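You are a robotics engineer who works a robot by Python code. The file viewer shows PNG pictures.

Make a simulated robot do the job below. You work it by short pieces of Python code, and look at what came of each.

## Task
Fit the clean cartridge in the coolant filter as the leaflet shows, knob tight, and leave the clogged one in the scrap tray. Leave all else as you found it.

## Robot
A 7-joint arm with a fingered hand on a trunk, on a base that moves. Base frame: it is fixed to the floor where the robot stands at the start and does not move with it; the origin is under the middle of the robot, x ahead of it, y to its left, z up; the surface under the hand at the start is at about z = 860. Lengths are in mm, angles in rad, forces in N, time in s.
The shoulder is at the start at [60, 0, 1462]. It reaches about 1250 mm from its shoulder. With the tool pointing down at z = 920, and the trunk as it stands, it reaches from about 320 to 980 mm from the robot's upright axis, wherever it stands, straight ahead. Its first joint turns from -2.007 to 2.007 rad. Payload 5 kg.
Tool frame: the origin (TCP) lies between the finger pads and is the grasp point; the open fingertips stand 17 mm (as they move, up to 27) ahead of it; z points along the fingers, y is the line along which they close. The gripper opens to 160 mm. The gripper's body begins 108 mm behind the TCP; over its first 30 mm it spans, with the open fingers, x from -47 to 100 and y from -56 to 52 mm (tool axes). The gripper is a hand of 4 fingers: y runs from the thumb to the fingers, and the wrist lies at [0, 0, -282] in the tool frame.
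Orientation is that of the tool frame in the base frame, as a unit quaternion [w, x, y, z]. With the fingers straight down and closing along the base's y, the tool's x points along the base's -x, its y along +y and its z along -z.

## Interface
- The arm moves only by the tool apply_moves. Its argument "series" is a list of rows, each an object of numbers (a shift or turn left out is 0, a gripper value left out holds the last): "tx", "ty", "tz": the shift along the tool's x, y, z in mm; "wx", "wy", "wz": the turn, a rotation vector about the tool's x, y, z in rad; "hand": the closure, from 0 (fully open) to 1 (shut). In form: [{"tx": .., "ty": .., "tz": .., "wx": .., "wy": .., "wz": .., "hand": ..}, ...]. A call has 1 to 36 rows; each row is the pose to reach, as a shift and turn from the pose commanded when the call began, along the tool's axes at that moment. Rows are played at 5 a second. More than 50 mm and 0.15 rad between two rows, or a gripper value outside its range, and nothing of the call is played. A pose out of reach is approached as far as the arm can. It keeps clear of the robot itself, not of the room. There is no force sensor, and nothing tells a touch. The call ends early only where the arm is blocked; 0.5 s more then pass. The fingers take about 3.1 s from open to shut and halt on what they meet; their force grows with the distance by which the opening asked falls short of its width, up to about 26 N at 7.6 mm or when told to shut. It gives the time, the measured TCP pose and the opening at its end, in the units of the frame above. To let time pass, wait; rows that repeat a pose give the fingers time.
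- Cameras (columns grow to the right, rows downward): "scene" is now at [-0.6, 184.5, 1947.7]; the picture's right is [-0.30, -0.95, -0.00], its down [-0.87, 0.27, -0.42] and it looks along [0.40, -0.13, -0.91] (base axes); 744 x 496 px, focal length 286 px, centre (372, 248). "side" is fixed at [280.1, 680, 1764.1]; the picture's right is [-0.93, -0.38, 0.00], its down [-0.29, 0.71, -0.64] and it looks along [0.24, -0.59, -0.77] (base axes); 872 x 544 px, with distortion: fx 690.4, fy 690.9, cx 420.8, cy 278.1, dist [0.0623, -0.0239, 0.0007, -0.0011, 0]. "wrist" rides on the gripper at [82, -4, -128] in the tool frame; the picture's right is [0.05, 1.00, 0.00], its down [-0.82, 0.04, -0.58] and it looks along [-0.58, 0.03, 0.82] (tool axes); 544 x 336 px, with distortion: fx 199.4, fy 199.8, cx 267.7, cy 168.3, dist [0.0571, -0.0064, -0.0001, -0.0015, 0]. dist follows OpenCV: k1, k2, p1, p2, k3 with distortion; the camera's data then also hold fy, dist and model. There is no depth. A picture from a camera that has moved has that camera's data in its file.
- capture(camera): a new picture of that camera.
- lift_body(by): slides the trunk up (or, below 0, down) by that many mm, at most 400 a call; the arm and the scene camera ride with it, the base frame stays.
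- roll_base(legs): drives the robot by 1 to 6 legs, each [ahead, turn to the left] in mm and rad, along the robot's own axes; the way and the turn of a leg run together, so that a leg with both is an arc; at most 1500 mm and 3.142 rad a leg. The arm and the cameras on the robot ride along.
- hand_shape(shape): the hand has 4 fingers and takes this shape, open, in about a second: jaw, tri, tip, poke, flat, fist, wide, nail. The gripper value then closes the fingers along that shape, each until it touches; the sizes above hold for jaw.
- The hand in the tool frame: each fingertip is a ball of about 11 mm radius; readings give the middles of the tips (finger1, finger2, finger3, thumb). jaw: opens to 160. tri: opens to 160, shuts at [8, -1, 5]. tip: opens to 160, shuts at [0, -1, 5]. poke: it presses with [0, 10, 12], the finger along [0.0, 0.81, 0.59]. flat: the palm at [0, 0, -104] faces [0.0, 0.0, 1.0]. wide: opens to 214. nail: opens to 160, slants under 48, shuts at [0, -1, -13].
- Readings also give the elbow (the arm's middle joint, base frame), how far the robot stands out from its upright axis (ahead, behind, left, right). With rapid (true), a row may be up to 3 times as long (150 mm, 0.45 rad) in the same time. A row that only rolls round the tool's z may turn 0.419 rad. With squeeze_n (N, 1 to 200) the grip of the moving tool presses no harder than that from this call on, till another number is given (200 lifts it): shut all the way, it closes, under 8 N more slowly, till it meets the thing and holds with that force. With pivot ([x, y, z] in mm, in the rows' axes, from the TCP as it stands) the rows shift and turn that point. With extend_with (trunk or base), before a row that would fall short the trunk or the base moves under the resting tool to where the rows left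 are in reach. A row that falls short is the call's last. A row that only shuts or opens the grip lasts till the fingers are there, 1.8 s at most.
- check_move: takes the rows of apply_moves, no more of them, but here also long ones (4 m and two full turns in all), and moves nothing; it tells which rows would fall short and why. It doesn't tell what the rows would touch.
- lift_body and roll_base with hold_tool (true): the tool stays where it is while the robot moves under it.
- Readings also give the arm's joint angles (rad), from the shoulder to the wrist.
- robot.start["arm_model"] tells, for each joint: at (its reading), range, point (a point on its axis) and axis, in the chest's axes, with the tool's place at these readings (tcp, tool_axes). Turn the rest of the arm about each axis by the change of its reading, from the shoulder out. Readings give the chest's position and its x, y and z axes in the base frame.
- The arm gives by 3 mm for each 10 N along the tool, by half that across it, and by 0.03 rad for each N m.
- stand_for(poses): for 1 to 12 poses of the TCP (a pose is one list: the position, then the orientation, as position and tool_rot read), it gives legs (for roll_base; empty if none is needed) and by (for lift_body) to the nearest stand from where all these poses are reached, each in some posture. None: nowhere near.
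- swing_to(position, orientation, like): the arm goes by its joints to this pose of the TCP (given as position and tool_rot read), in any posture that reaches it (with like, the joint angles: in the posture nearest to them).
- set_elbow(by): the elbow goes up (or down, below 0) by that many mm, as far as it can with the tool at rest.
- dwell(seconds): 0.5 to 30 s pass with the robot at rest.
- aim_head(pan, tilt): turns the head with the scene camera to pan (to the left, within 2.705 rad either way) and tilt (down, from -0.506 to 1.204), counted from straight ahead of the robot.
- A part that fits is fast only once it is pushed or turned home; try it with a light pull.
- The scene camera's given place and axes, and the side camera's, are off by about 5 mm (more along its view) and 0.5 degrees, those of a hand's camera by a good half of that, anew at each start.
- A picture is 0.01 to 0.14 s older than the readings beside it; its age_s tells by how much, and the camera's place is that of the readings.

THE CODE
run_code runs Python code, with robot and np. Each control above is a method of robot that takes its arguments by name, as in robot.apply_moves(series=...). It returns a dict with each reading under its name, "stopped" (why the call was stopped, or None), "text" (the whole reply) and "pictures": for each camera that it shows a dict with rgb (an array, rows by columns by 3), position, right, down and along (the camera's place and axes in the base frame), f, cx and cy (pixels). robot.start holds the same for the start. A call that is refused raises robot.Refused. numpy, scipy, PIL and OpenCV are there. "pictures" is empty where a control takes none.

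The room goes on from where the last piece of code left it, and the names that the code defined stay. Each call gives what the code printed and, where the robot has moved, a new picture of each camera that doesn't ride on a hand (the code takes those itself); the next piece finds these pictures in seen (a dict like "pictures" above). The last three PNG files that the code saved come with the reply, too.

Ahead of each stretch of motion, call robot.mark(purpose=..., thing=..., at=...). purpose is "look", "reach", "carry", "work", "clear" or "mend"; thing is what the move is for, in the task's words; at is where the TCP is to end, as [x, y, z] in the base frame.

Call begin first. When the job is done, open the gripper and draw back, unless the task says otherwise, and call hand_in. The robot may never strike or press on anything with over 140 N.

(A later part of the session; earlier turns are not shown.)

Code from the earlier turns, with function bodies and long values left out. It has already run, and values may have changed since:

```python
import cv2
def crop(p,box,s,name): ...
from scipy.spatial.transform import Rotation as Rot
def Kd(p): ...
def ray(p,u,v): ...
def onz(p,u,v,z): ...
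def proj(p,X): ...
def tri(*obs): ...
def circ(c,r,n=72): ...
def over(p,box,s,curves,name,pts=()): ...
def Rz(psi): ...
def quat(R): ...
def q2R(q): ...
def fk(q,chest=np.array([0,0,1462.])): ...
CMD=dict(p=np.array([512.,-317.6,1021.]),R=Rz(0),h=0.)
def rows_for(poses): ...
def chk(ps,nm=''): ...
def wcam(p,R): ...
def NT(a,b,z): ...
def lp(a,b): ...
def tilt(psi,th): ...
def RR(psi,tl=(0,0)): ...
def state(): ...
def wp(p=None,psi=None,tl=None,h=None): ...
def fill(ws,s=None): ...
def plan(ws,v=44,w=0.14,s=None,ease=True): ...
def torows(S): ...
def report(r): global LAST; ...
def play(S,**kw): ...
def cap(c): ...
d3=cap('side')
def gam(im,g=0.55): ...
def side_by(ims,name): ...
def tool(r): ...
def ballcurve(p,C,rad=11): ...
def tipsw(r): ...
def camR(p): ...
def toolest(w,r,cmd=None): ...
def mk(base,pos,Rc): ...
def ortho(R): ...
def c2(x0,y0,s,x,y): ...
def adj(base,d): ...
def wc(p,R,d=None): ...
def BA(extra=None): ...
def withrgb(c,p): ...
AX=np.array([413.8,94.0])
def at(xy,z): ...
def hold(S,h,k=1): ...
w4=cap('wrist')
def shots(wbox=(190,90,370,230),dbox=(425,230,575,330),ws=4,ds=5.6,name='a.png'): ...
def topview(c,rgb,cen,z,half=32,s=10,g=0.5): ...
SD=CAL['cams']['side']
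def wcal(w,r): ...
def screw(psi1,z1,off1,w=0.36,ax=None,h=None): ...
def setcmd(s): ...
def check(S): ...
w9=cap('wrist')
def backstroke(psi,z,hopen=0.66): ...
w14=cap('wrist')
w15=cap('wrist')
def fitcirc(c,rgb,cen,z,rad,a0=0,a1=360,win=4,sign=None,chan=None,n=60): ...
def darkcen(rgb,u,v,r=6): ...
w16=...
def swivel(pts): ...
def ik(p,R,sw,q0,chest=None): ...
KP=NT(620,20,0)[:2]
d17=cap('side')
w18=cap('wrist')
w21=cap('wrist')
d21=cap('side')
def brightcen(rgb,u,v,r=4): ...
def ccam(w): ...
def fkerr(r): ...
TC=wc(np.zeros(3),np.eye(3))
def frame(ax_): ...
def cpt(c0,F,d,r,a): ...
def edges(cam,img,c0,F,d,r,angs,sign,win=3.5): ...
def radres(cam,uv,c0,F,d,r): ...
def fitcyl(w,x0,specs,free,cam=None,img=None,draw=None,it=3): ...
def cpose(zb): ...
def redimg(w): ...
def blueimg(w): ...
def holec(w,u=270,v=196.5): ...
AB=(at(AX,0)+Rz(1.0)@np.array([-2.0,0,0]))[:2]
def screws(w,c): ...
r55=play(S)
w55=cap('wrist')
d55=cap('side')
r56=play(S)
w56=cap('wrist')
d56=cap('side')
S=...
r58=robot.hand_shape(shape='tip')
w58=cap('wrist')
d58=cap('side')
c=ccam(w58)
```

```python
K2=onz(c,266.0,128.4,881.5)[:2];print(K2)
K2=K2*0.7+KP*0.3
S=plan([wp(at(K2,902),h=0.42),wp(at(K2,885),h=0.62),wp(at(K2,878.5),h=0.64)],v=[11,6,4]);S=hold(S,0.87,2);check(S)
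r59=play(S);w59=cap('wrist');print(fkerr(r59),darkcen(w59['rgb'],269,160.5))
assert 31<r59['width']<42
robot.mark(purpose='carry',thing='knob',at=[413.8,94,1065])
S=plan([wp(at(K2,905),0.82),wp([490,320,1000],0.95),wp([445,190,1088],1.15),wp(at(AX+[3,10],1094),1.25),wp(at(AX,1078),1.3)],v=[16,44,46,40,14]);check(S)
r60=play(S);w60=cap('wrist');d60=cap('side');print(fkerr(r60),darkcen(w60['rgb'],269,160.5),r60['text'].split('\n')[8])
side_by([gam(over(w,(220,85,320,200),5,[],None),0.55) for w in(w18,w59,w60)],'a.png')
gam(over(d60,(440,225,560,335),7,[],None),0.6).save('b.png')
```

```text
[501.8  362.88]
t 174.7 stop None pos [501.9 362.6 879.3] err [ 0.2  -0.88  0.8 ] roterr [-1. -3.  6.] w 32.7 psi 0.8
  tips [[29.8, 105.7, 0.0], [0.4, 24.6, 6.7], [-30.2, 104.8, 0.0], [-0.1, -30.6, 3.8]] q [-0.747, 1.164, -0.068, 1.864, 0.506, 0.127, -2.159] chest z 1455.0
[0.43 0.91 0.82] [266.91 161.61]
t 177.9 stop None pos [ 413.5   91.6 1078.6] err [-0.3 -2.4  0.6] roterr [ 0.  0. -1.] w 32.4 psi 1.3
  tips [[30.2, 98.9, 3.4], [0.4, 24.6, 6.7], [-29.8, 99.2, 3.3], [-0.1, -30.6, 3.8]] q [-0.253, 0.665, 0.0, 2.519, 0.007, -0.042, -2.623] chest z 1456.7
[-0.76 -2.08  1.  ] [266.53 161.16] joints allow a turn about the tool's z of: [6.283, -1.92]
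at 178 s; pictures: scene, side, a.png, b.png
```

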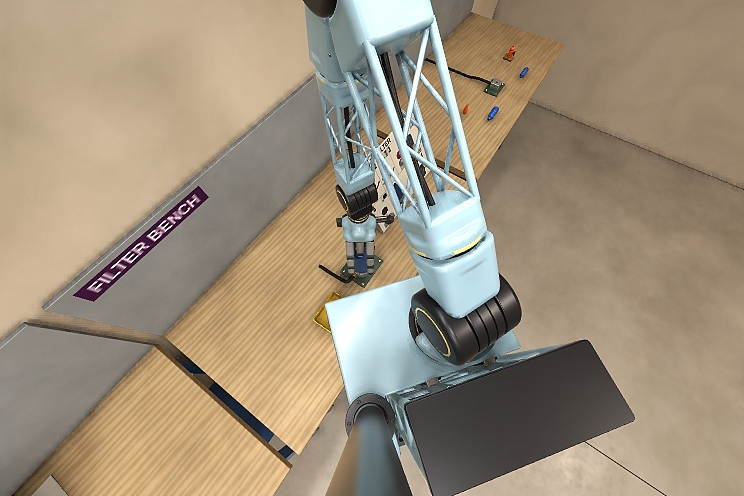

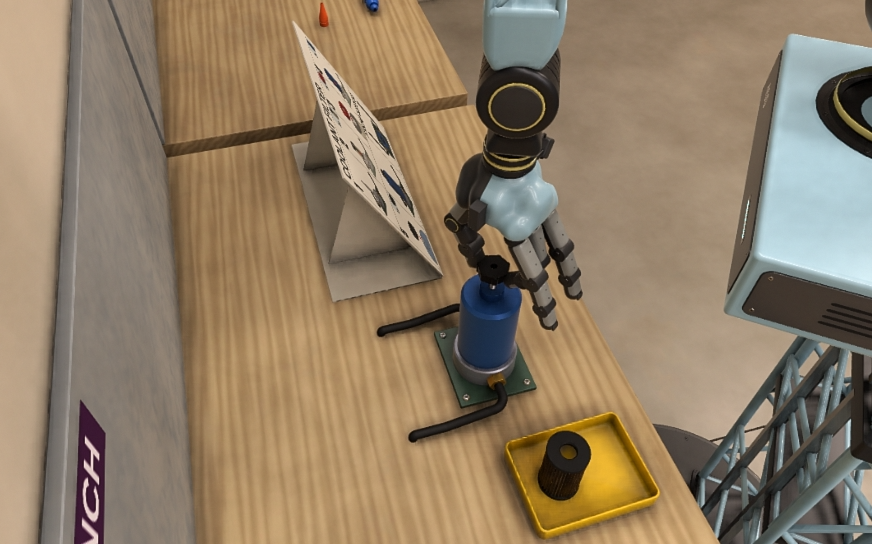

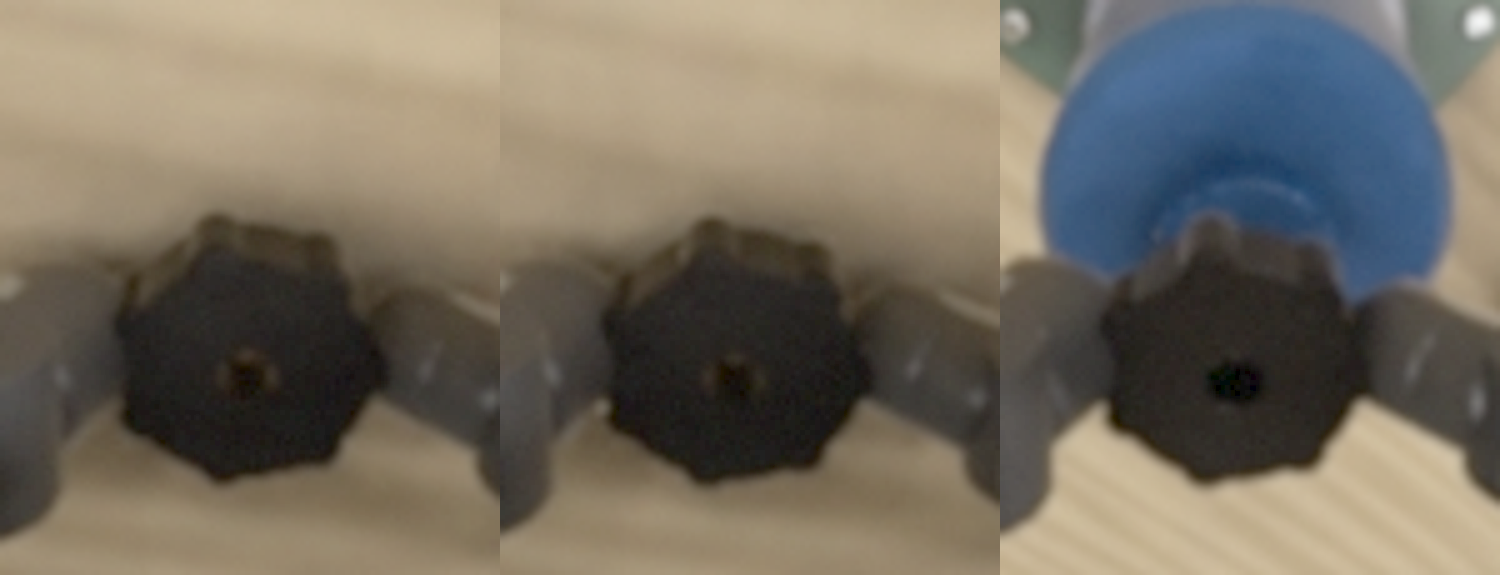

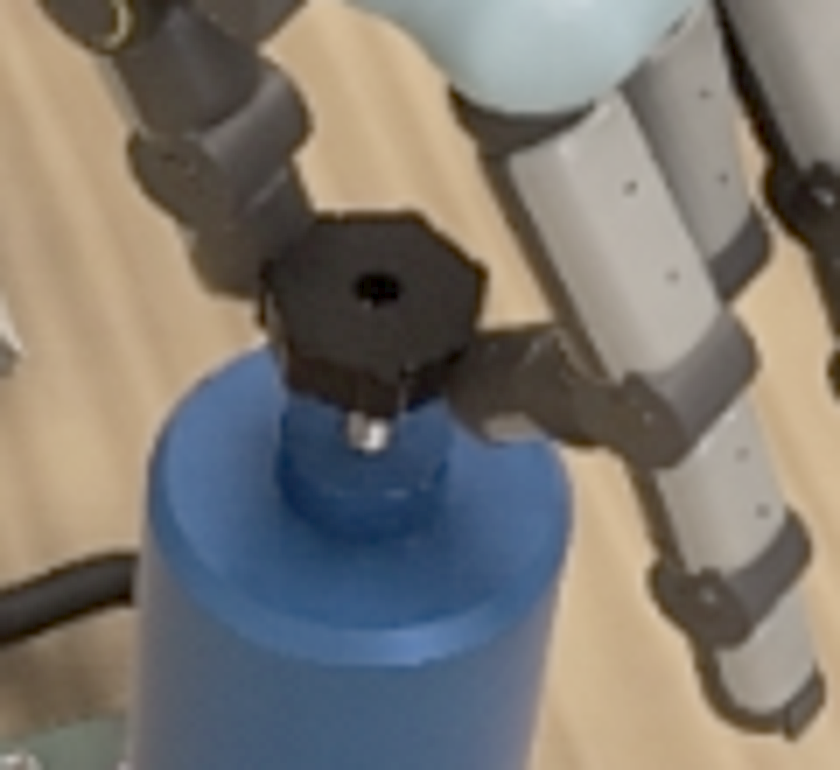

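```python
hw=darkcen(w60['rgb'],267,161);hs=darkcen(d60['rgb'],493.4,265.7,r=3);print(hw,hs)
for z in(-4,-3,-2):print(z,onz(TC,*hw,z))
spb=[(0,0,np.r_[-85:86:5],1)]
xb,im=fitcyl(w60,[0,0,58,0,0,41.5,120],spb,[0,1],img=blueimg(w60),draw=(215,70,325,190))
for nm,w,z,h in(('w14',w14,43.3,None),('w15',w15,44,None),('w16',w16,49.5,None),('w4',w4,39.5,None),('w9',w9,41.5,None)):
    x_,_=fitcyl(w,[0,0,z,0,0,41.5,120],[(0,0,np.r_[-75:31:5] if nm in('w4','w9') else np.r_[-80:81:5],1)],[0,1],img=blueimg(w));print('   ',nm,'knob',onz(TC,*darkcen(w['rgb'],269,160.5),-3.3))
for z in(1080.5,1081.5,1082.5):print(onz(SD,*hs,z)[:2]-AX)
print('orig',onz(SD,*darkcen(d3['rgb'],493.4,275.9,r=3),1063)[:2]-AX)
im.save('a.png')
```

```text
[266.53 161.16] [493.54 265.74]
-4 [ 0.63 -0.84 -4.  ]
-3 [-0.03 -0.82 -3.  ]
-2 [-0.68 -0.79 -2.  ]
top [-1.33  1.15 58.  ] tilt [0. 0.] R,L [ 41.5 120. ] bottom [ -1.33   1.15 178.  ] rms 0.13
top [ 0.23  1.21 43.3 ] tilt [0. 0.] R,L [ 41.5 120. ] bottom [  0.23   1.21 163.3 ] rms 0.53
    w14 knob [ 0.74  1.45 -3.3 ]
top [ 0.53  0.26 44.  ] tilt [0. 0.] R,L [ 41.5 120. ] bottom [  0.53   0.26 164.  ] rms 0.13
    w15 knob [ 1.23  0.51 -3.3 ]
top [ 0.9   2.12 49.5 ] tilt [0. 0.] R,L [ 41.5 120. ] bottom [  0.9    2.12 169.5 ] rms 0.12
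    w16 knob [ 1.31  1.03 -3.3 ]
top [ 1.05  0.03 39.5 ] tilt [0. 0.] R,L [ 41.5 120. ] bottom [  1.05   0.03 159.5 ] rms 0.11
    w4 knob [ 0.82  0.04 -3.3 ]
top [ 0.13  0.47 41.5 ] tilt [0. 0.] R,L [ 41.5 120. ] bottom [  0.13   0.47 161.5 ] rms 0.11
    w9 knob [ 1.03  0.58 -3.3 ]
[ 1.9  -2.03]
[ 1.7  -1.18]
[ 1.5  -0.32]
orig [-0.37 -0.08]
at 178 s; pictures: a.png
```

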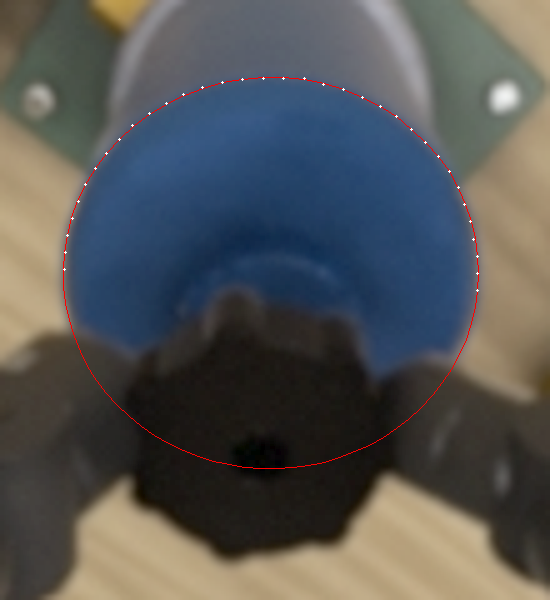

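```python
kk=np.array([-0.4,-0.8]);A2=np.array([412.7,95.3])
def kpos(psi,z): return at(A2,z)-Rz(psi)@np.r_[kk,0]
S=plan([wp(kpos(1.3,1073)),wp(kpos(1.3,1063.5))],v=3);check(S)
r61=play(S);w61=cap('wrist');d61=cap('side');print(fkerr(r61),darkcen(w61['rgb'],267,161))
hs=darkcen(d61['rgb'],493.4,273.5,r=3);print(hs)
for z in(1066,1067,1068,1069,1070):print(z,onz(SD,*hs,z)[:2]-AX)
side_by([gam(over(w61,(220,85,320,200),5,[],None),0.55),gam(over(d61,(455,240,545,325),7,[],None),0.6)],'a.png')
```

```text
t 179.6 stop None pos [ 412.2   93.3 1065.4] err [ 0.38 -1.83  1.9 ] roterr [ 0.  0. -6.] w 32.7 psi 1.3
  tips [[30.2, 98.9, 3.4], [0.4, 24.6, 6.7], [-29.8, 99.2, 3.3], [-0.1, -30.6, 3.8]] q [-0.258, 0.702, 0.0, 2.513, 0.003, -0.073, -2.615] chest z 1456.8
[-0.34 -1.88  2.19] [266.76 161.42]
[494.02 273.32]
1066 [-0.02 -2.03]
1067 [-0.21 -1.19]
1068 [-0.4  -0.35]
1069 [-0.59  0.49]
1070 [-0.79  1.33]
at 180 s; pictures: scene, side, a.png
```

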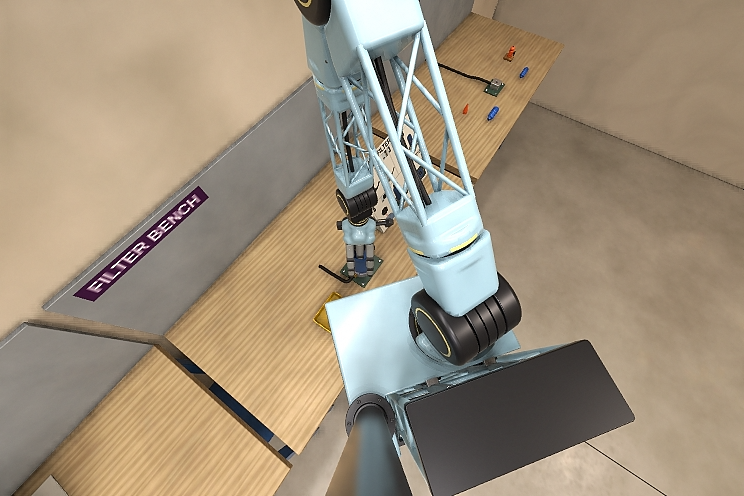

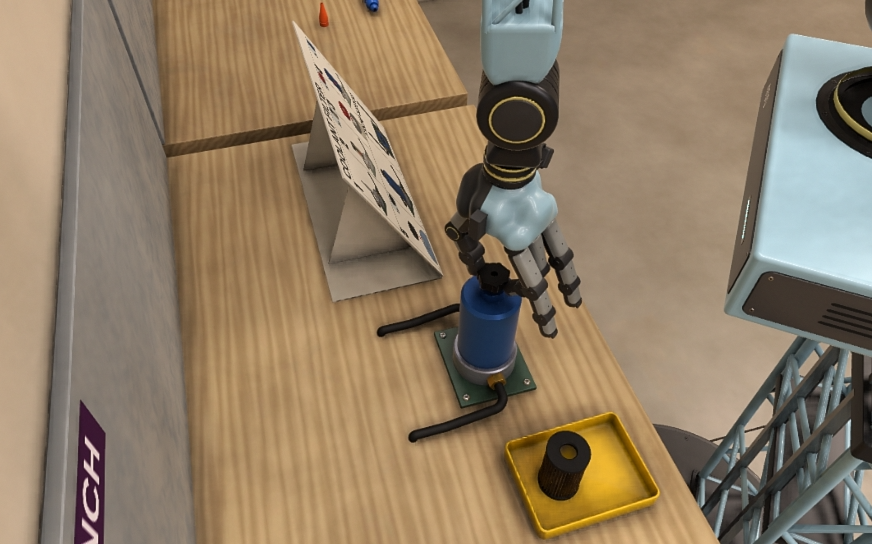

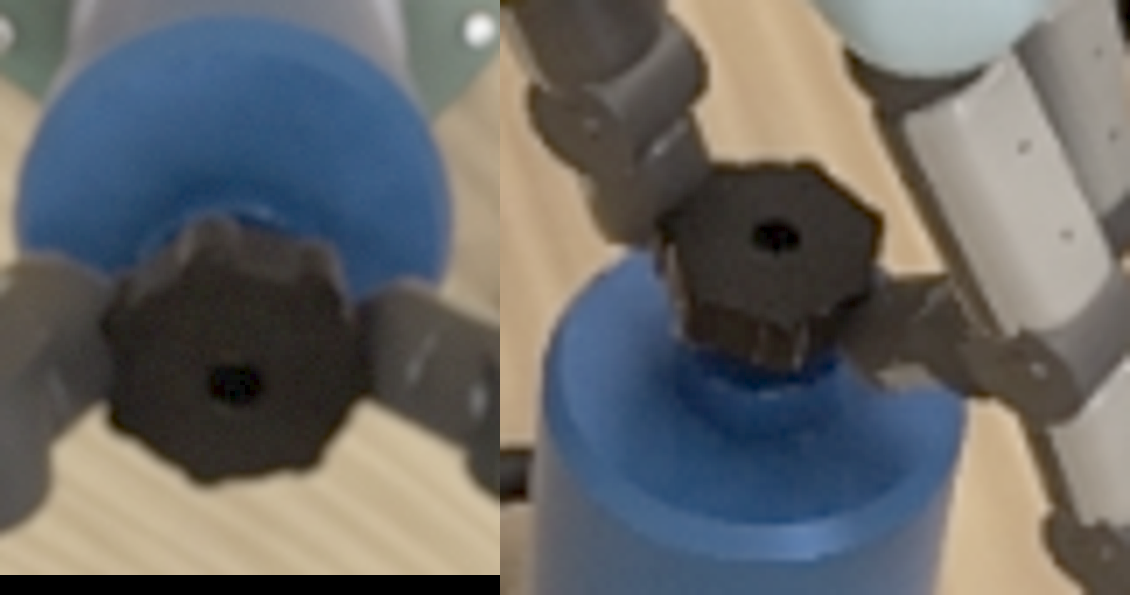

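```python
robot.mark(purpose='work',thing='knob',at=[413,95,1060])
S=screw(-4.1,1061.5,kk,w=0.36,ax=A2);check(S)
r62=play(S);w62=cap('wrist');d62=cap('side');print(fkerr(r62),darkcen(w62['rgb'],267,161),r62['elbow'],r62['text'].split('\n')[8])
def knobz(d):
    hs=darkcen(d['rgb'],493.6,274.5,r=3);o,r_=ray(SD,*hs);t=((AX+[-0.37,-0.08]-o[:2])@r_[:2])/(r_[:2]@r_[:2]);return hs,(o+t*r_)[2]
print(knobz(d3),knobz(d61),knobz(d62))
side_by([gam(over(w,(220,85,320,200),4.5,[],None),0.55) for w in (w61,w62)]+[gam(over(d62,(455,240,545,325),7,[],None),0.6)],'a.png')
```

```text
t 183.2 stop None pos [ 414.    92.1 1063.8] err [ 1.72 -2.41  2.3 ] roterr [-4.  0. -0.] w 33.0 psi -4.1
  tips [[30.2, 98.9, 3.4], [0.4, 24.6, 6.7], [-29.8, 99.2, 3.3], [-0.1, -30.6, 3.8]] q [0.457, 0.922, 0.756, 2.51, 1.372, -0.595, 1.258] chest z 1457.6
[ 1.48 -2.19  3.84] [266.22 161.56] [446.7, -160.0, 1734.1] joints allow a turn about the tool's z of: [1.745, -6.283]
(array([493.65, 275.62]), np.float64(1063.5630525100282)) (array([494.02, 273.32]), np.float64(1068.2984676683707)) (array([494.06, 274.04]), np.float64(1066.8479706346657))
at 183 s; pictures: scene, side, a.png
```

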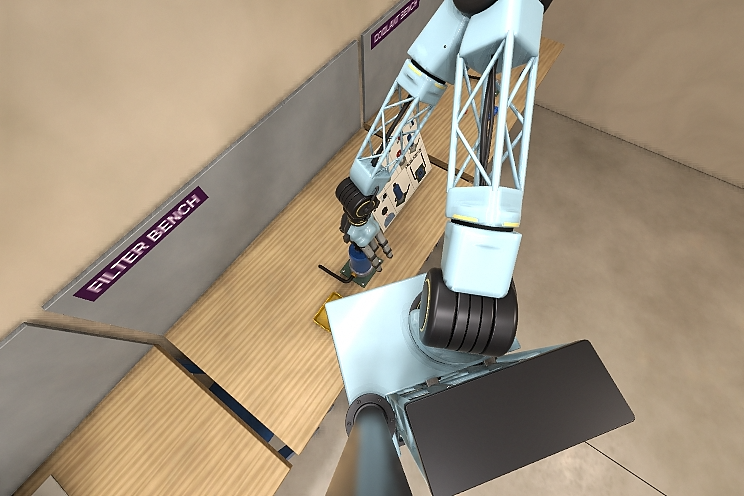

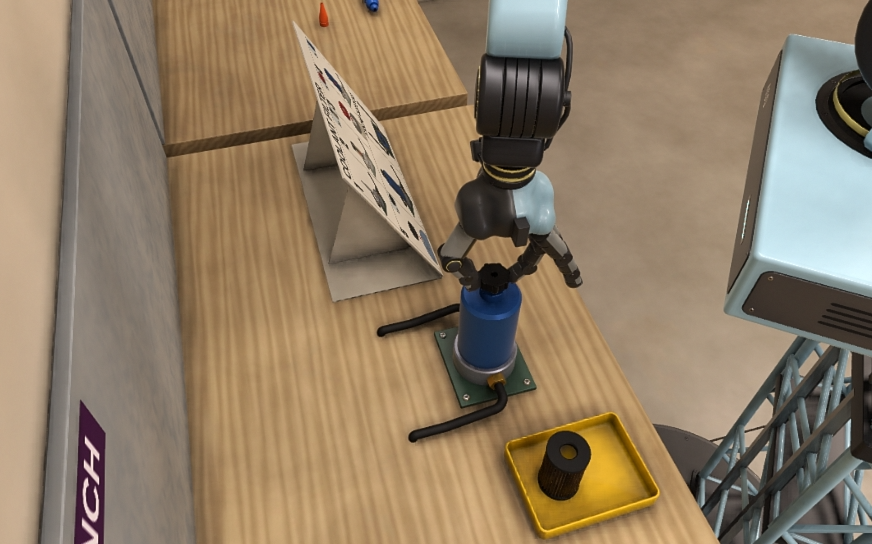

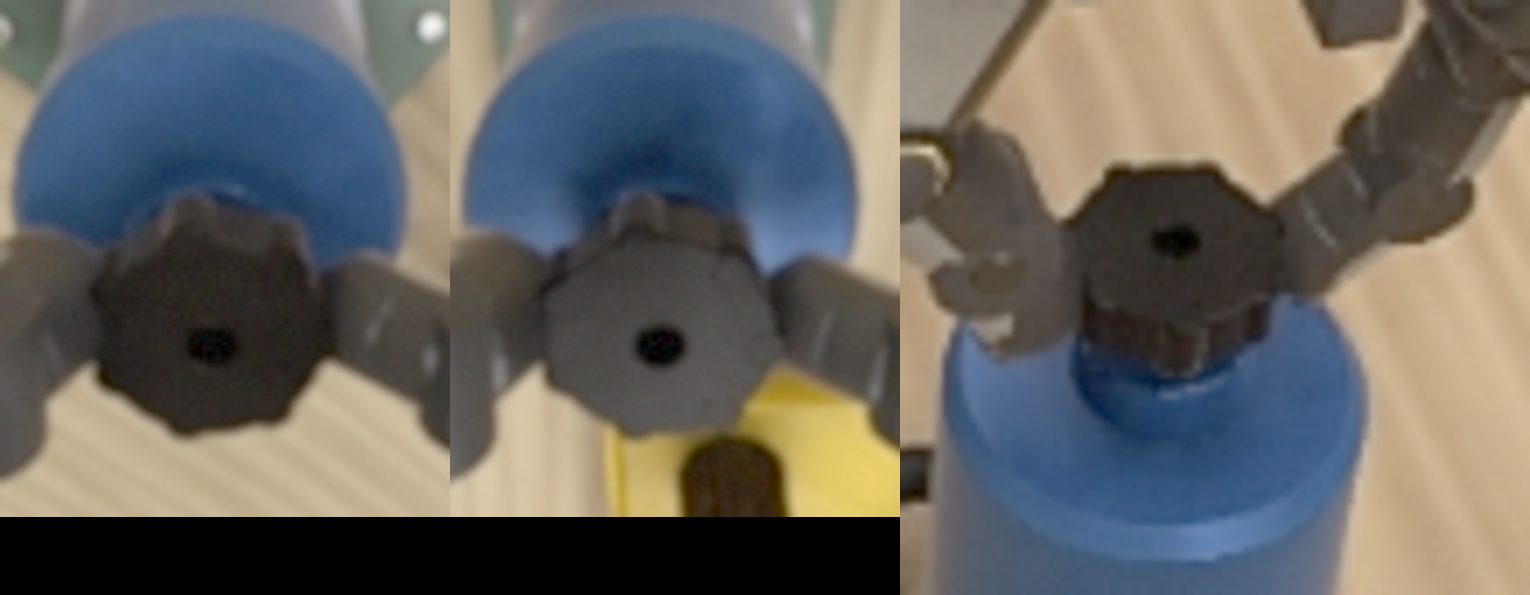

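```python
A3=np.array([413.4,94.5])
def status(r,tag=''):
    w=cap('wrist');d=cap('side');e=Rot.from_matrix(toolest(w,r)[1]@CMD['R'].T).as_rotvec()[2]
    print('   ',tag,'yaw lag mrad',round(e*1000,1),'knob z',round(knobz(d)[1],2),'hole',darkcen(w['rgb'],268,161),r['elbow'],r['text'].split('\n')[8]);return w,d
S=screw(-5.3,1061.8,kk,w=0.4,ax=A3);check(S);r=play(S);wA,dA=status(r)
def regrip(psi,z,ax):
    S=plan([wp(at(ax,z),h=0.66)]);S.append(S[-1].copy())
    s0=state();setcmd(S[-1]);B=screw(psi,z,(0,0),w=0.41,h=0.66,ax=ax);setcmd(s0)
    S=S+B;check(S);return play(hold(S,0.87,1))
r=regrip(0.3,1062.5,A3);wB,dB=status(r,'regrip')
S=screw(-5.3,1061,(0,0),w=0.41,ax=A3);check(S);r=play(S);wC,dC=status(r,'stroke')
side_by([gam(over(w,(220,85,320,200),4.5,[],None),0.55) for w in (wB,wC)]+[gam(over(dC,(455,240,545,325),7,[],None),0.6)],'a.png')
```

```text
t 184.4 stop None pos [ 412.1   93.1 1064.8] err [-0.41 -1.51  3.  ] roterr [4. 2. 5.] w 33.0 psi -5.3
  tips [[30.2, 98.9, 3.4], [0.4, 24.6, 6.7], [-29.8, 99.2, 3.3], [-0.1, -30.6, 3.8]] q [0.569, 1.016, 0.878, 2.512, 1.381, -0.724, 2.403] chest z 1454.4
     yaw lag mrad 3.9 knob z 1066.83 hole [266.71 161.39] [449.4, -209.6, 1695.2] joints allow a turn about the tool's z of: [0.698, -6.283]
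t 189.9 stop None pos [ 413.4   93.2 1062.2] err [ 0.  -1.3 -0.3] roterr [ 2. -2.  5.] w 37.0 psi 0.3
  tips [[29.7, 107.6, -2.8], [-0.4, 26.3, 4.5], [-30.6, 108.0, -2.5], [0.3, -30.3, 3.4]] q [-0.195, 0.709, 0.065, 2.512, 0.468, -0.091, -2.098] chest z 1454.4
    regrip yaw lag mrad 5.9 knob z 1066.14 hole [269.35 162.41] [405.8, 72.4, 1807.5] joints allow a turn about the tool's z of: [6.283, -2.793]
t 193.8 stop None pos [ 412.6   92.5 1060.4] err [-0.8 -2.  -0.6] roterr [-3.  1. -0.] w 36.3 psi -5.3
  tips [[30.4, 99.1, 2.5], [-0.4, 26.3, 4.5], [-29.7, 99.1, 3.7], [0.3, -30.3, 3.4]] q [0.581, 1.038, 0.892, 2.508, 1.374, -0.757, 2.41] chest z 1454.7
    stroke yaw lag mrad -1.3 knob z 1065.52 hole [268.24 162.21] [450.1, -216.3, 1686.1] joints allow a turn about the tool's z of: [0.698, -6.283]
at 194 s; pictures: scene, side, a.png
```

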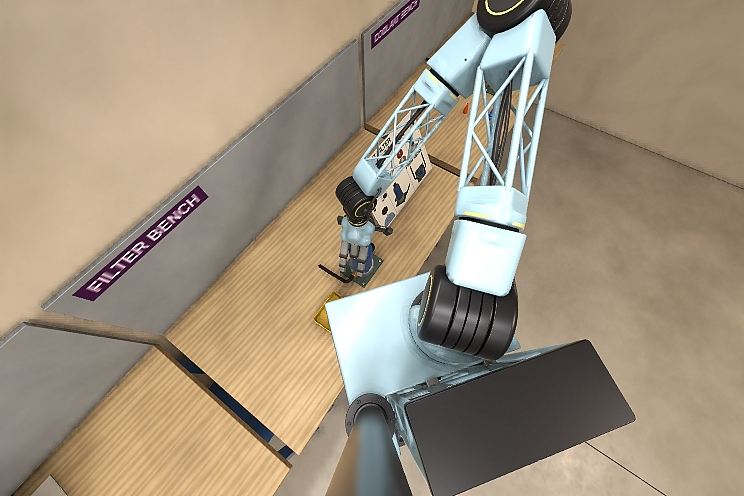

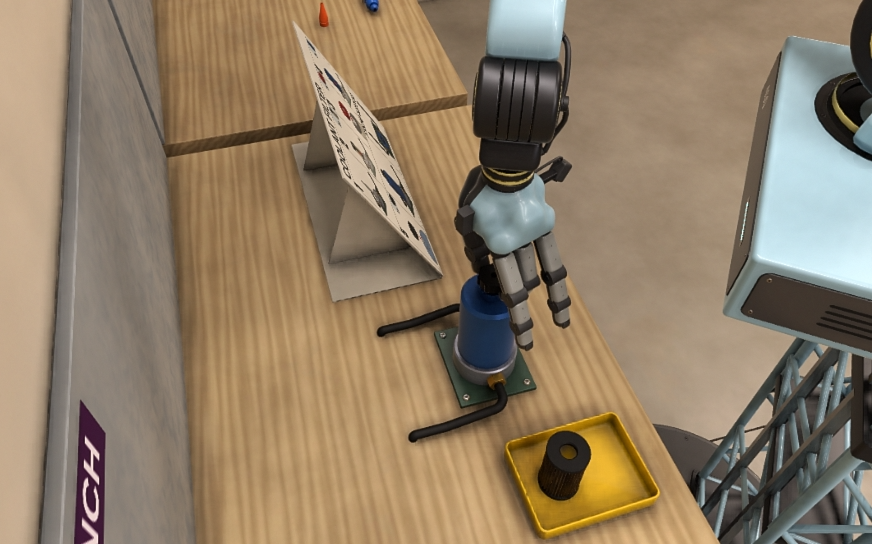

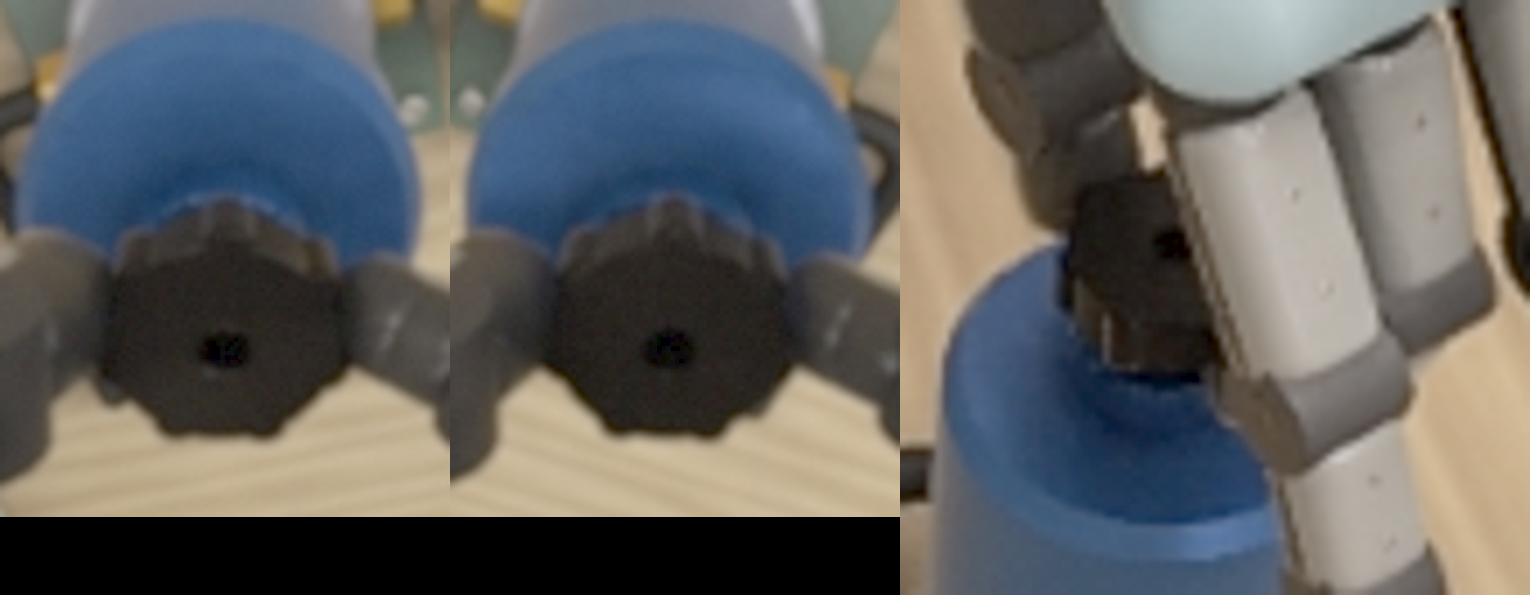

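```python
r=regrip(0.3,1061.5,A3);wB,dB=status(r,'regrip')
S=screw(-5.3,1060.2,(0,0),w=0.41,ax=A3);check(S);r=play(S);wC,dC=status(r,'stroke')
side_by([gam(over(w,(220,85,320,200),4.5,[],None),0.55) for w in (wB,wC)]+[gam(over(dC,(455,240,545,325),7,[],None),0.6)],'a.png')
```

```text
t 200.3 stop None pos [ 413.3   94.3 1060. ] err [-0.1 -0.2 -1.5] roterr [2. 2. 1.] w 35.2 psi 0.3
  tips [[30.0, 112.0, -5.1], [0.7, 27.1, 5.9], [-30.2, 112.7, -5.8], [-0.2, -28.5, 2.9]] q [-0.18, 0.716, 0.077, 2.508, 0.518, -0.094, -2.149] chest z 1456.4
    regrip yaw lag mrad -0.0 knob z 1066.32 hole [269.61 162.86] [411.2, 69.1, 1803.3] joints allow a turn about the tool's z of: [6.283, -2.793]
t 204.9 stop None pos [ 413.8   94.5 1059.7] err [ 0.4  0.  -0.5] roterr [1. 7. 2.] w 34.1 psi -5.3
  tips [[29.2, 93.9, 3.1], [0.1, 26.7, 5.8], [-30.3, 95.5, 3.9], [0.4, -28.7, 3.0]] q [0.597, 1.058, 0.904, 2.505, 1.374, -0.771, 2.393] chest z 1455.2
    stroke yaw lag mrad 3.0 knob z 1064.39 hole [268.73 162.18] [451.4, -225.5, 1675.6] joints allow a turn about the tool's z of: [0.698, -6.283]
at 205 s; pictures: scene, side, a.png
```

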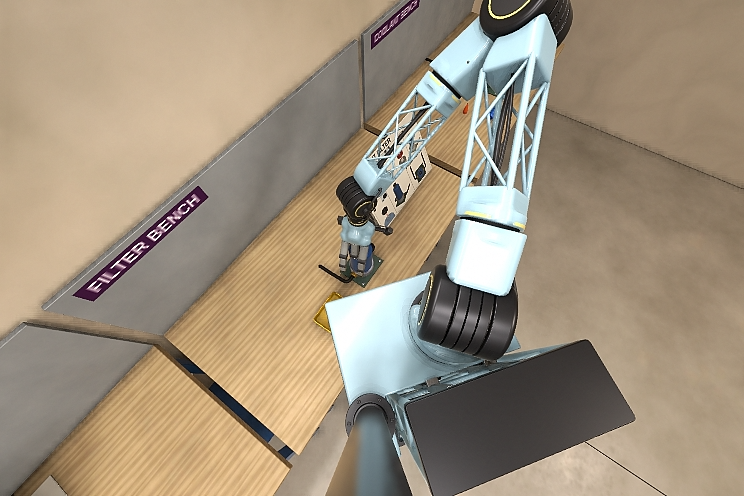

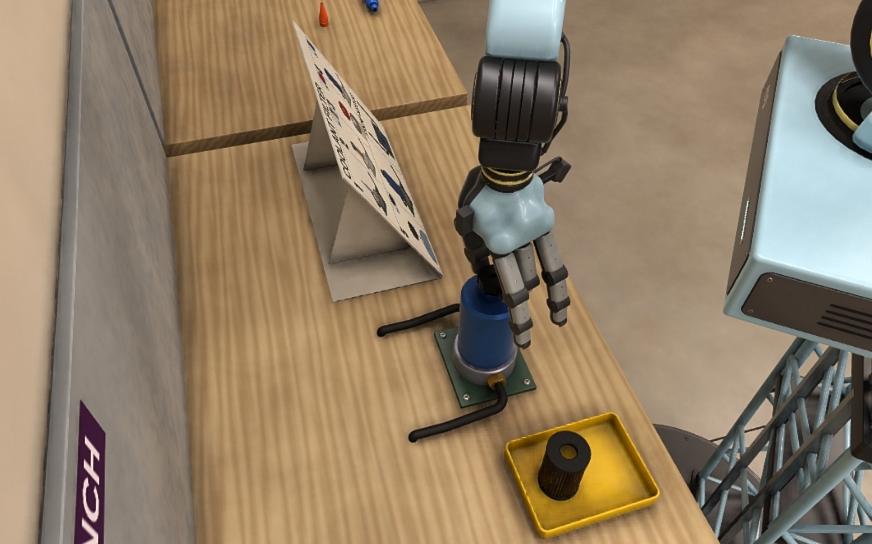

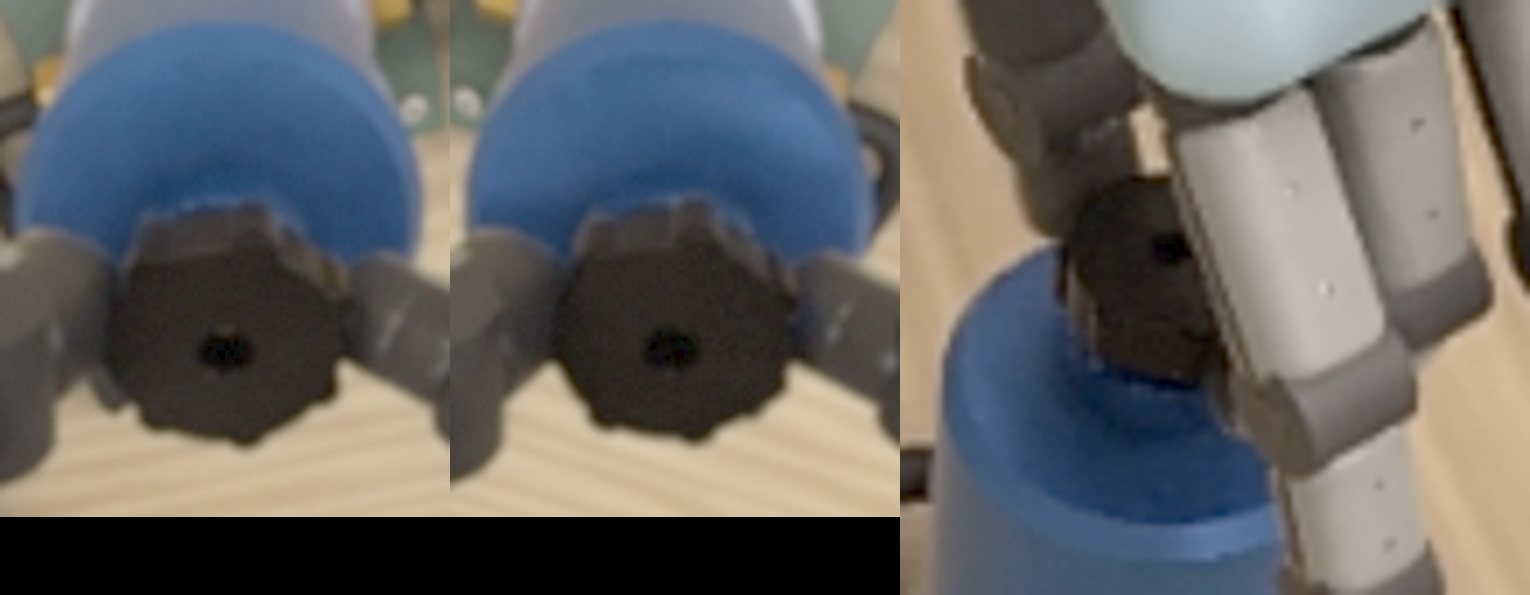

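```python
def phase(w):
    hc=darkcen(w['rgb'],268.5,161.5);c0=onz(TC,*hc,-4.0);img=w['rgb'].astype(np.float32).mean(2)
    A=np.radians(np.arange(125,236,2.));rad=[]
    for a in A:
        rr=np.linspace(15,26,56);m=proj(TC,cpt(c0,np.eye(3),0,rr,np.full(56,a))).astype(np.float32)
        v=cv2.remap(img,m[None,:,0],m[None,:,1],cv2.INTER_CUBIC)[0];th=(v[:6].mean()+v[-6:].mean())/2;rad.append(rr[np.argmax(v>th)])
    M=np.stack([np.cos(7*A),np.sin(7*A),np.ones_like(A),np.cos(A),np.sin(A)],1);k=np.linalg.lstsq(M,np.array(rad),rcond=None)[0]
    return round(float(np.degrees(np.arctan2(k[1],k[0]))/7),1),round(float(np.hypot(k[0],k[1])),2)
print(phase(wB),phase(wC))
r=regrip(0.3,1060.8,A3);wB,dB=status(r,'regrip');p0=phase(wB);print(p0)
log=[wB]
for psi in(-2.1,-2.8,-3.5,-4.2,-4.9,-5.4):
    S=screw(psi,1060,(0,0),w=0.36 if psi==-2.1 else 0.25,ax=A3);check(S);r=play(S);wC,dC=status(r,'step');log.append(wC)
    ph=phase(wC);lag=Rot.from_matrix(toolest(wC,r)[1]@CMD['R'].T).as_rotvec()[2];print('   phase',ph)
    dph=(ph[0]-p0[0]+25.7)%51.4-25.7
    if abs(dph)>9 or lag>0.014:break
    p0=ph
side_by([gam(over(w,(225,110,315,200),4,[],None),0.55) for w in log[-4:]],'a.png')
```

```text
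(11.2, 0.7) (10.8, 1.04)
t 211.5 stop None pos [ 412.9   94.  1062. ] err [-0.5 -0.5  1.2] roterr [3. 7. 3.] w 33.9 psi 0.3
  tips [[29.3, 112.8, -6.3], [0.4, 26.2, 6.0], [-29.8, 113.0, -4.5], [0.3, -27.9, 3.7]] q [-0.173, 0.712, 0.089, 2.51, 0.641, -0.093, -2.272] chest z 1455.1
    regrip yaw lag mrad 3.4 knob z 1066.26 hole [268.59 161.49] [414.3, 62.7, 1805.8] joints allow a turn about the tool's z of: [6.283, -2.793]
(23.9, 1.08)
t 213.7 stop None pos [ 414.6   96.3 1061.8] err [1.2 1.8 1.8] roterr [-1. -3. -9.] w 33.9 psi -2.1
  tips [[30.2, 95.7, 3.7], [0.4, 27.1, 6.0], [-30.0, 94.1, 4.0], [-0.2, -27.9, 3.6]] q [0.267, 0.817, 0.557, 2.506, 1.333, -0.407, -0.641] chest z 1454.8
    step yaw lag mrad -8.7 knob z 1064.23 hole [268.8  161.45] [441.0, -80.8, 1768.1] joints allow a turn about the tool's z of: [3.84, -5.236]
   phase (22.4, 0.94)
t 214.8 stop None pos [ 415.1   94.5 1061.5] err [1.7 0.  1.5] roterr [-4. -1. -4.] w 33.8 psi -2.8
  tips [[30.2, 95.7, 3.7], [-1.0, 26.4, 6.2], [-30.0, 94.1, 4.0], [0.5, -28.9, 3.5]] q [0.367, 0.871, 0.661, 2.505, 1.356, -0.506, 0.005] chest z 1455.5
    step yaw lag mrad -4.1 knob z 1066.38 hole [268.24 161.43] [445.4, -120.4, 1751.7] joints allow a turn about the tool's z of: [3.142, -5.934]
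   phase (22.8, 0.96)
t 215.9 stop None pos [ 414.3   93.7 1061. ] err [ 0.9 -0.8  1. ] roterr [ 4. -1. -8.] w 33.3 psi -3.5
  tips [[30.2, 95.7, 3.7], [-1.0, 26.4, 6.2], [-30.0, 94.1, 4.0], [0.5, -28.9, 3.5]] q [0.456, 0.925, 0.754, 2.506, 1.363, -0.59, 0.67] chest z 1454.7
    step yaw lag mrad -7.3 knob z 1063.95 hole [268.1  161.55] [448.3, -160.0, 1730.6] joints allow a turn about the tool's z of: [2.443, -6.283]
   phase (-24.5, 1.4)
t 217.0 stop None pos [ 415.    93.1 1062.2] err [ 1.6 -1.4  2.2] roterr [-6.  1. -7.] w 33.3 psi -4.2
  tips [[30.2, 95.7, 3.7], [-1.0, 26.4, 6.2], [-30.0, 94.1, 4.0], [0.5, -28.9, 3.5]] q [0.513, 0.977, 0.82, 2.506, 1.374, -0.672, 1.342] chest z 1455.2
    step yaw lag mrad -7.2 knob z 1063.73 hole [268.   161.52] [451.4, -183.1, 1709.6] joints allow a turn about the tool's z of: [1.745, -6.283]
   phase (18.6, 1.66)
t 218.1 stop None pos [ 414.    94.3 1059.5] err [ 0.6 -0.2 -0.5] roterr [-4.  5. -5.] w 33.3 psi -4.9
  tips [[30.2, 95.7, 3.7], [-1.0, 26.4, 6.2], [-30.0, 94.1, 4.0], [0.5, -28.9, 3.5]] q [0.576, 1.038, 0.885, 2.506, 1.375, -0.752, 2.012] chest z 1455.9
    step yaw lag mrad -5.1 knob z 1063.89 hole [268.2  161.54] [448.2, -213.6, 1684.6] joints allow a turn about the tool's z of: [1.047, -6.283]
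   phase (20.0, 0.96)
t 219.2 stop None pos [ 413.6   94.4 1059.3] err [ 0.2 -0.1 -0.7] roterr [ 0.  0. -1.] w 33.2 psi -5.4
  tips [[30.2, 95.7, 3.7], [-0.3, 26.3, 5.8], [-30.0, 94.1, 4.0], [0.5, -28.9, 3.5]] q [0.613, 1.08, 0.922, 2.506, 1.361, -0.801, 2.498] chest z 1458.2
    step yaw lag mrad -0.7 knob z 1065.04 hole [268.8  161.59] [450.3, -230.6, 1667.2] joints allow a turn about the tool's z of: [0.524, -6.283]
   phase (22.9, 0.91)
at 219 s; pictures: scene, side, a.png
```

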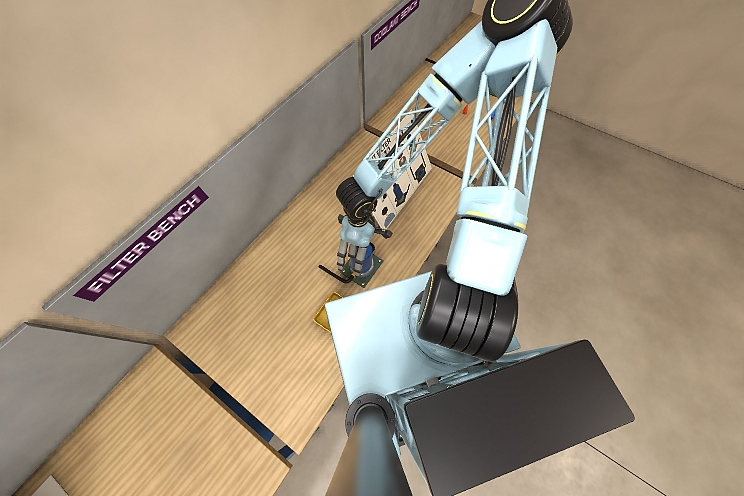

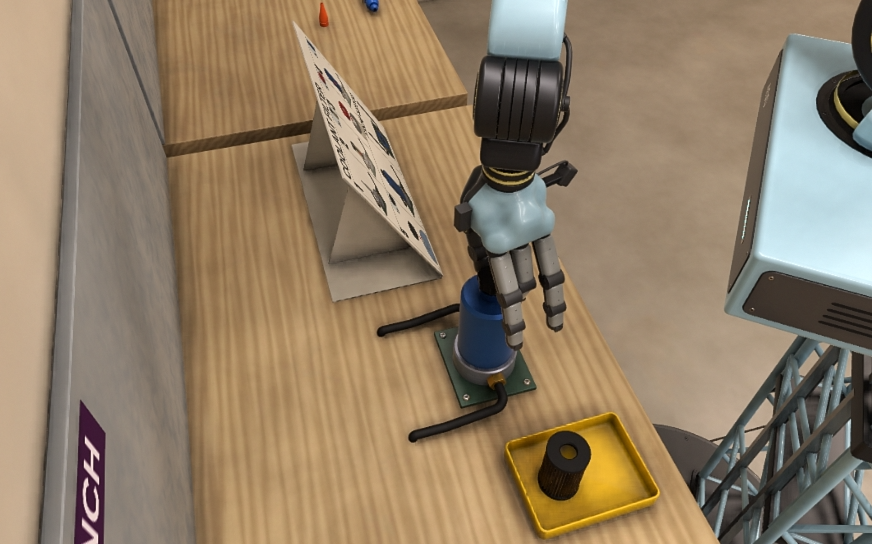

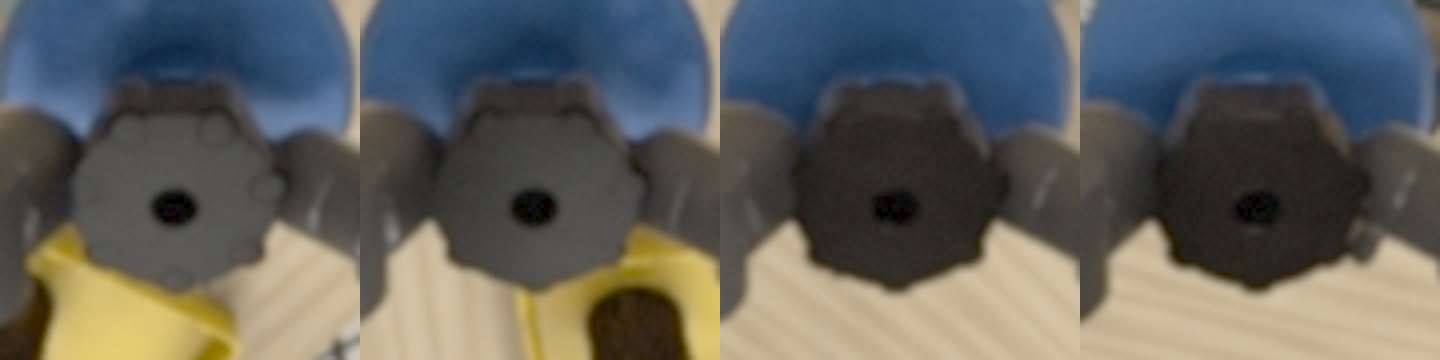

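```python
r=regrip(-1.2,1060.3,A3);wB,dB=status(r,'regrip');p0=phase(wB);print(p0)
log=[wB];dl=[dB]
for psi in(-1.8,-2.4,-3.0,-3.6,-4.2,-4.8,-5.4):
    S=screw(psi,1060,(0,0),w=0.22,ax=A3);check(S);r=play(S);wC,dC=status(r,'step');log.append(wC);dl.append(dC)
    ph=phase(wC);lag=Rot.from_matrix(toolest(wC,r)[1]@CMD['R'].T).as_rotvec()[2];print('   phase',ph)
    dph=(ph[0]-p0[0]+25.7)%51.4-25.7
    if abs(dph)>9 or lag>0.012:break
    p0=ph
side_by([gam(over(w,(225,110,315,200),4,[],None),0.55) for w in log[-4:]],'a.png')
side_by([gam(over(d,(465,252,525,305),9,[],None),0.55) for d in (d3,dl[-2],dl[-1])],'b.png')
```

```text
t 225.0 stop None pos [ 413.9   93.3 1060.1] err [ 0.5 -1.2 -0.2] roterr [-3.  2.  3.] w 34.3 psi -1.2
  tips [[30.2, 112.7, -5.2], [-0.3, 26.3, 5.8], [-29.4, 113.0, -4.8], [-0.3, -28.1, 2.7]] q [0.106, 0.763, 0.386, 2.506, 1.264, -0.279, -1.445] chest z 1455.6
    regrip yaw lag mrad 1.9 knob z 1063.63 hole [268.69 160.18] [434.7, -24.8, 1786.3] joints allow a turn about the tool's z of: [4.712, -4.363]
(5.2, 1.06)
t 226.3 stop None pos [ 413.6   93.4 1060.1] err [ 0.2 -1.1  0.1] roterr [-3.  0.  1.] w 33.9 psi -1.8
  tips [[30.6, 97.2, 4.2], [-0.3, 26.3, 5.8], [-30.0, 95.5, 3.5], [-0.3, -28.1, 2.7]] q [0.229, 0.805, 0.515, 2.508, 1.309, -0.379, -0.916] chest z 1455.9
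    step yaw lag mrad 0.9 knob z 1063.71 hole [269.02 160.18] [442.3, -67.0, 1775.0] joints allow a turn about the tool's z of: [4.189, -4.887]
   phase (5.6, 1.09)
t 227.4 stop None pos [ 413.6   93.6 1060. ] err [ 0.2 -0.9  0. ] roterr [-1. -3. -3.] w 34.2 psi -2.4
  tips [[30.6, 97.2, 4.2], [-0.3, 26.3, 5.8], [-30.0, 95.5, 3.5], [-0.3, -28.1, 2.7]] q [0.332, 0.853, 0.623, 2.508, 1.339, -0.471, -0.37] chest z 1455.7
    step yaw lag mrad -2.5 knob z 1063.81 hole [268.91 159.83] [442.8, -105.8, 1756.9] joints allow a turn about the tool's z of: [3.491, -5.585]
   phase (6.3, 1.07)
t 228.5 stop None pos [ 413.9   93.5 1060.1] err [ 0.5 -1.   0.1] roterr [-4.  2.  3.] w 33.6 psi -3.0
  tips [[30.6, 97.2, 4.2], [-1.5, 25.6, 6.3], [-30.0, 95.5, 3.5], [-0.9, -28.9, 4.0]] q [0.401, 0.892, 0.698, 2.506, 1.363, -0.541, 0.182] chest z 1455.1
    step yaw lag mrad 2.7 knob z 1066.28 hole [268.46 159.91] [447.6, -134.3, 1739.5] joints allow a turn about the tool's z of: [2.967, -6.109]
   phase (5.3, 1.15)
t 229.6 stop None pos [ 414.    93.6 1060. ] err [ 0.6 -0.9  0. ] roterr [-3.  5. -1.] w 33.6 psi -3.6
  tips [[30.6, 97.2, 4.2], [-1.5, 25.6, 6.3], [-30.0, 95.5, 3.5], [-0.9, -28.9, 4.0]] q [0.463, 0.935, 0.763, 2.505, 1.372, -0.604, 0.752] chest z 1455.5
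    step yaw lag mrad -1.6 knob z 1063.42 hole [268.39 160.05] [449.0, -161.0, 1727.1] joints allow a turn about the tool's z of: [2.269, -6.283]
   phase (12.8, 1.1)
t 230.7 stop None pos [ 413.9   93.8 1059.9] err [ 0.5 -0.7 -0.1] roterr [-2. -3.  9.] w 33.6 psi -4.2
  tips [[30.6, 97.2, 4.2], [-1.5, 25.6, 6.3], [-30.0, 95.5, 3.5], [-0.9, -28.9, 4.0]] q [0.522, 0.986, 0.831, 2.508, 1.367, -0.682, 1.328] chest z 1455.4
    step yaw lag mrad 9.2 knob z 1063.36 hole [268.3  159.79] [450.2, -187.4, 1704.7] joints allow a turn about the tool's z of: [1.745, -6.283]
   phase (7.7, 1.0)
t 231.9 stop None pos [ 412.4   90.4 1060. ] err [-1.  -4.1  0. ] roterr [-6.  0. 13.] w 33.3 psi -4.8
  tips [[30.6, 97.2, 4.2], [-1.5, 25.6, 6.3], [-30.0, 95.5, 3.5], [-0.9, -28.9, 4.0]] q [0.576, 1.03, 0.881, 2.51, 1.368, -0.747, 1.899] chest z 1453.7
    step yaw lag mrad 12.6 knob z 1063.4 hole [267.97 164.4 ] [449.7, -214.8, 1691.5] joints allow a turn about the tool's z of: [1.222, -6.283]
   phase (-19.4, 1.29)
at 232 s; pictures: scene, side, a.png, b.png
```

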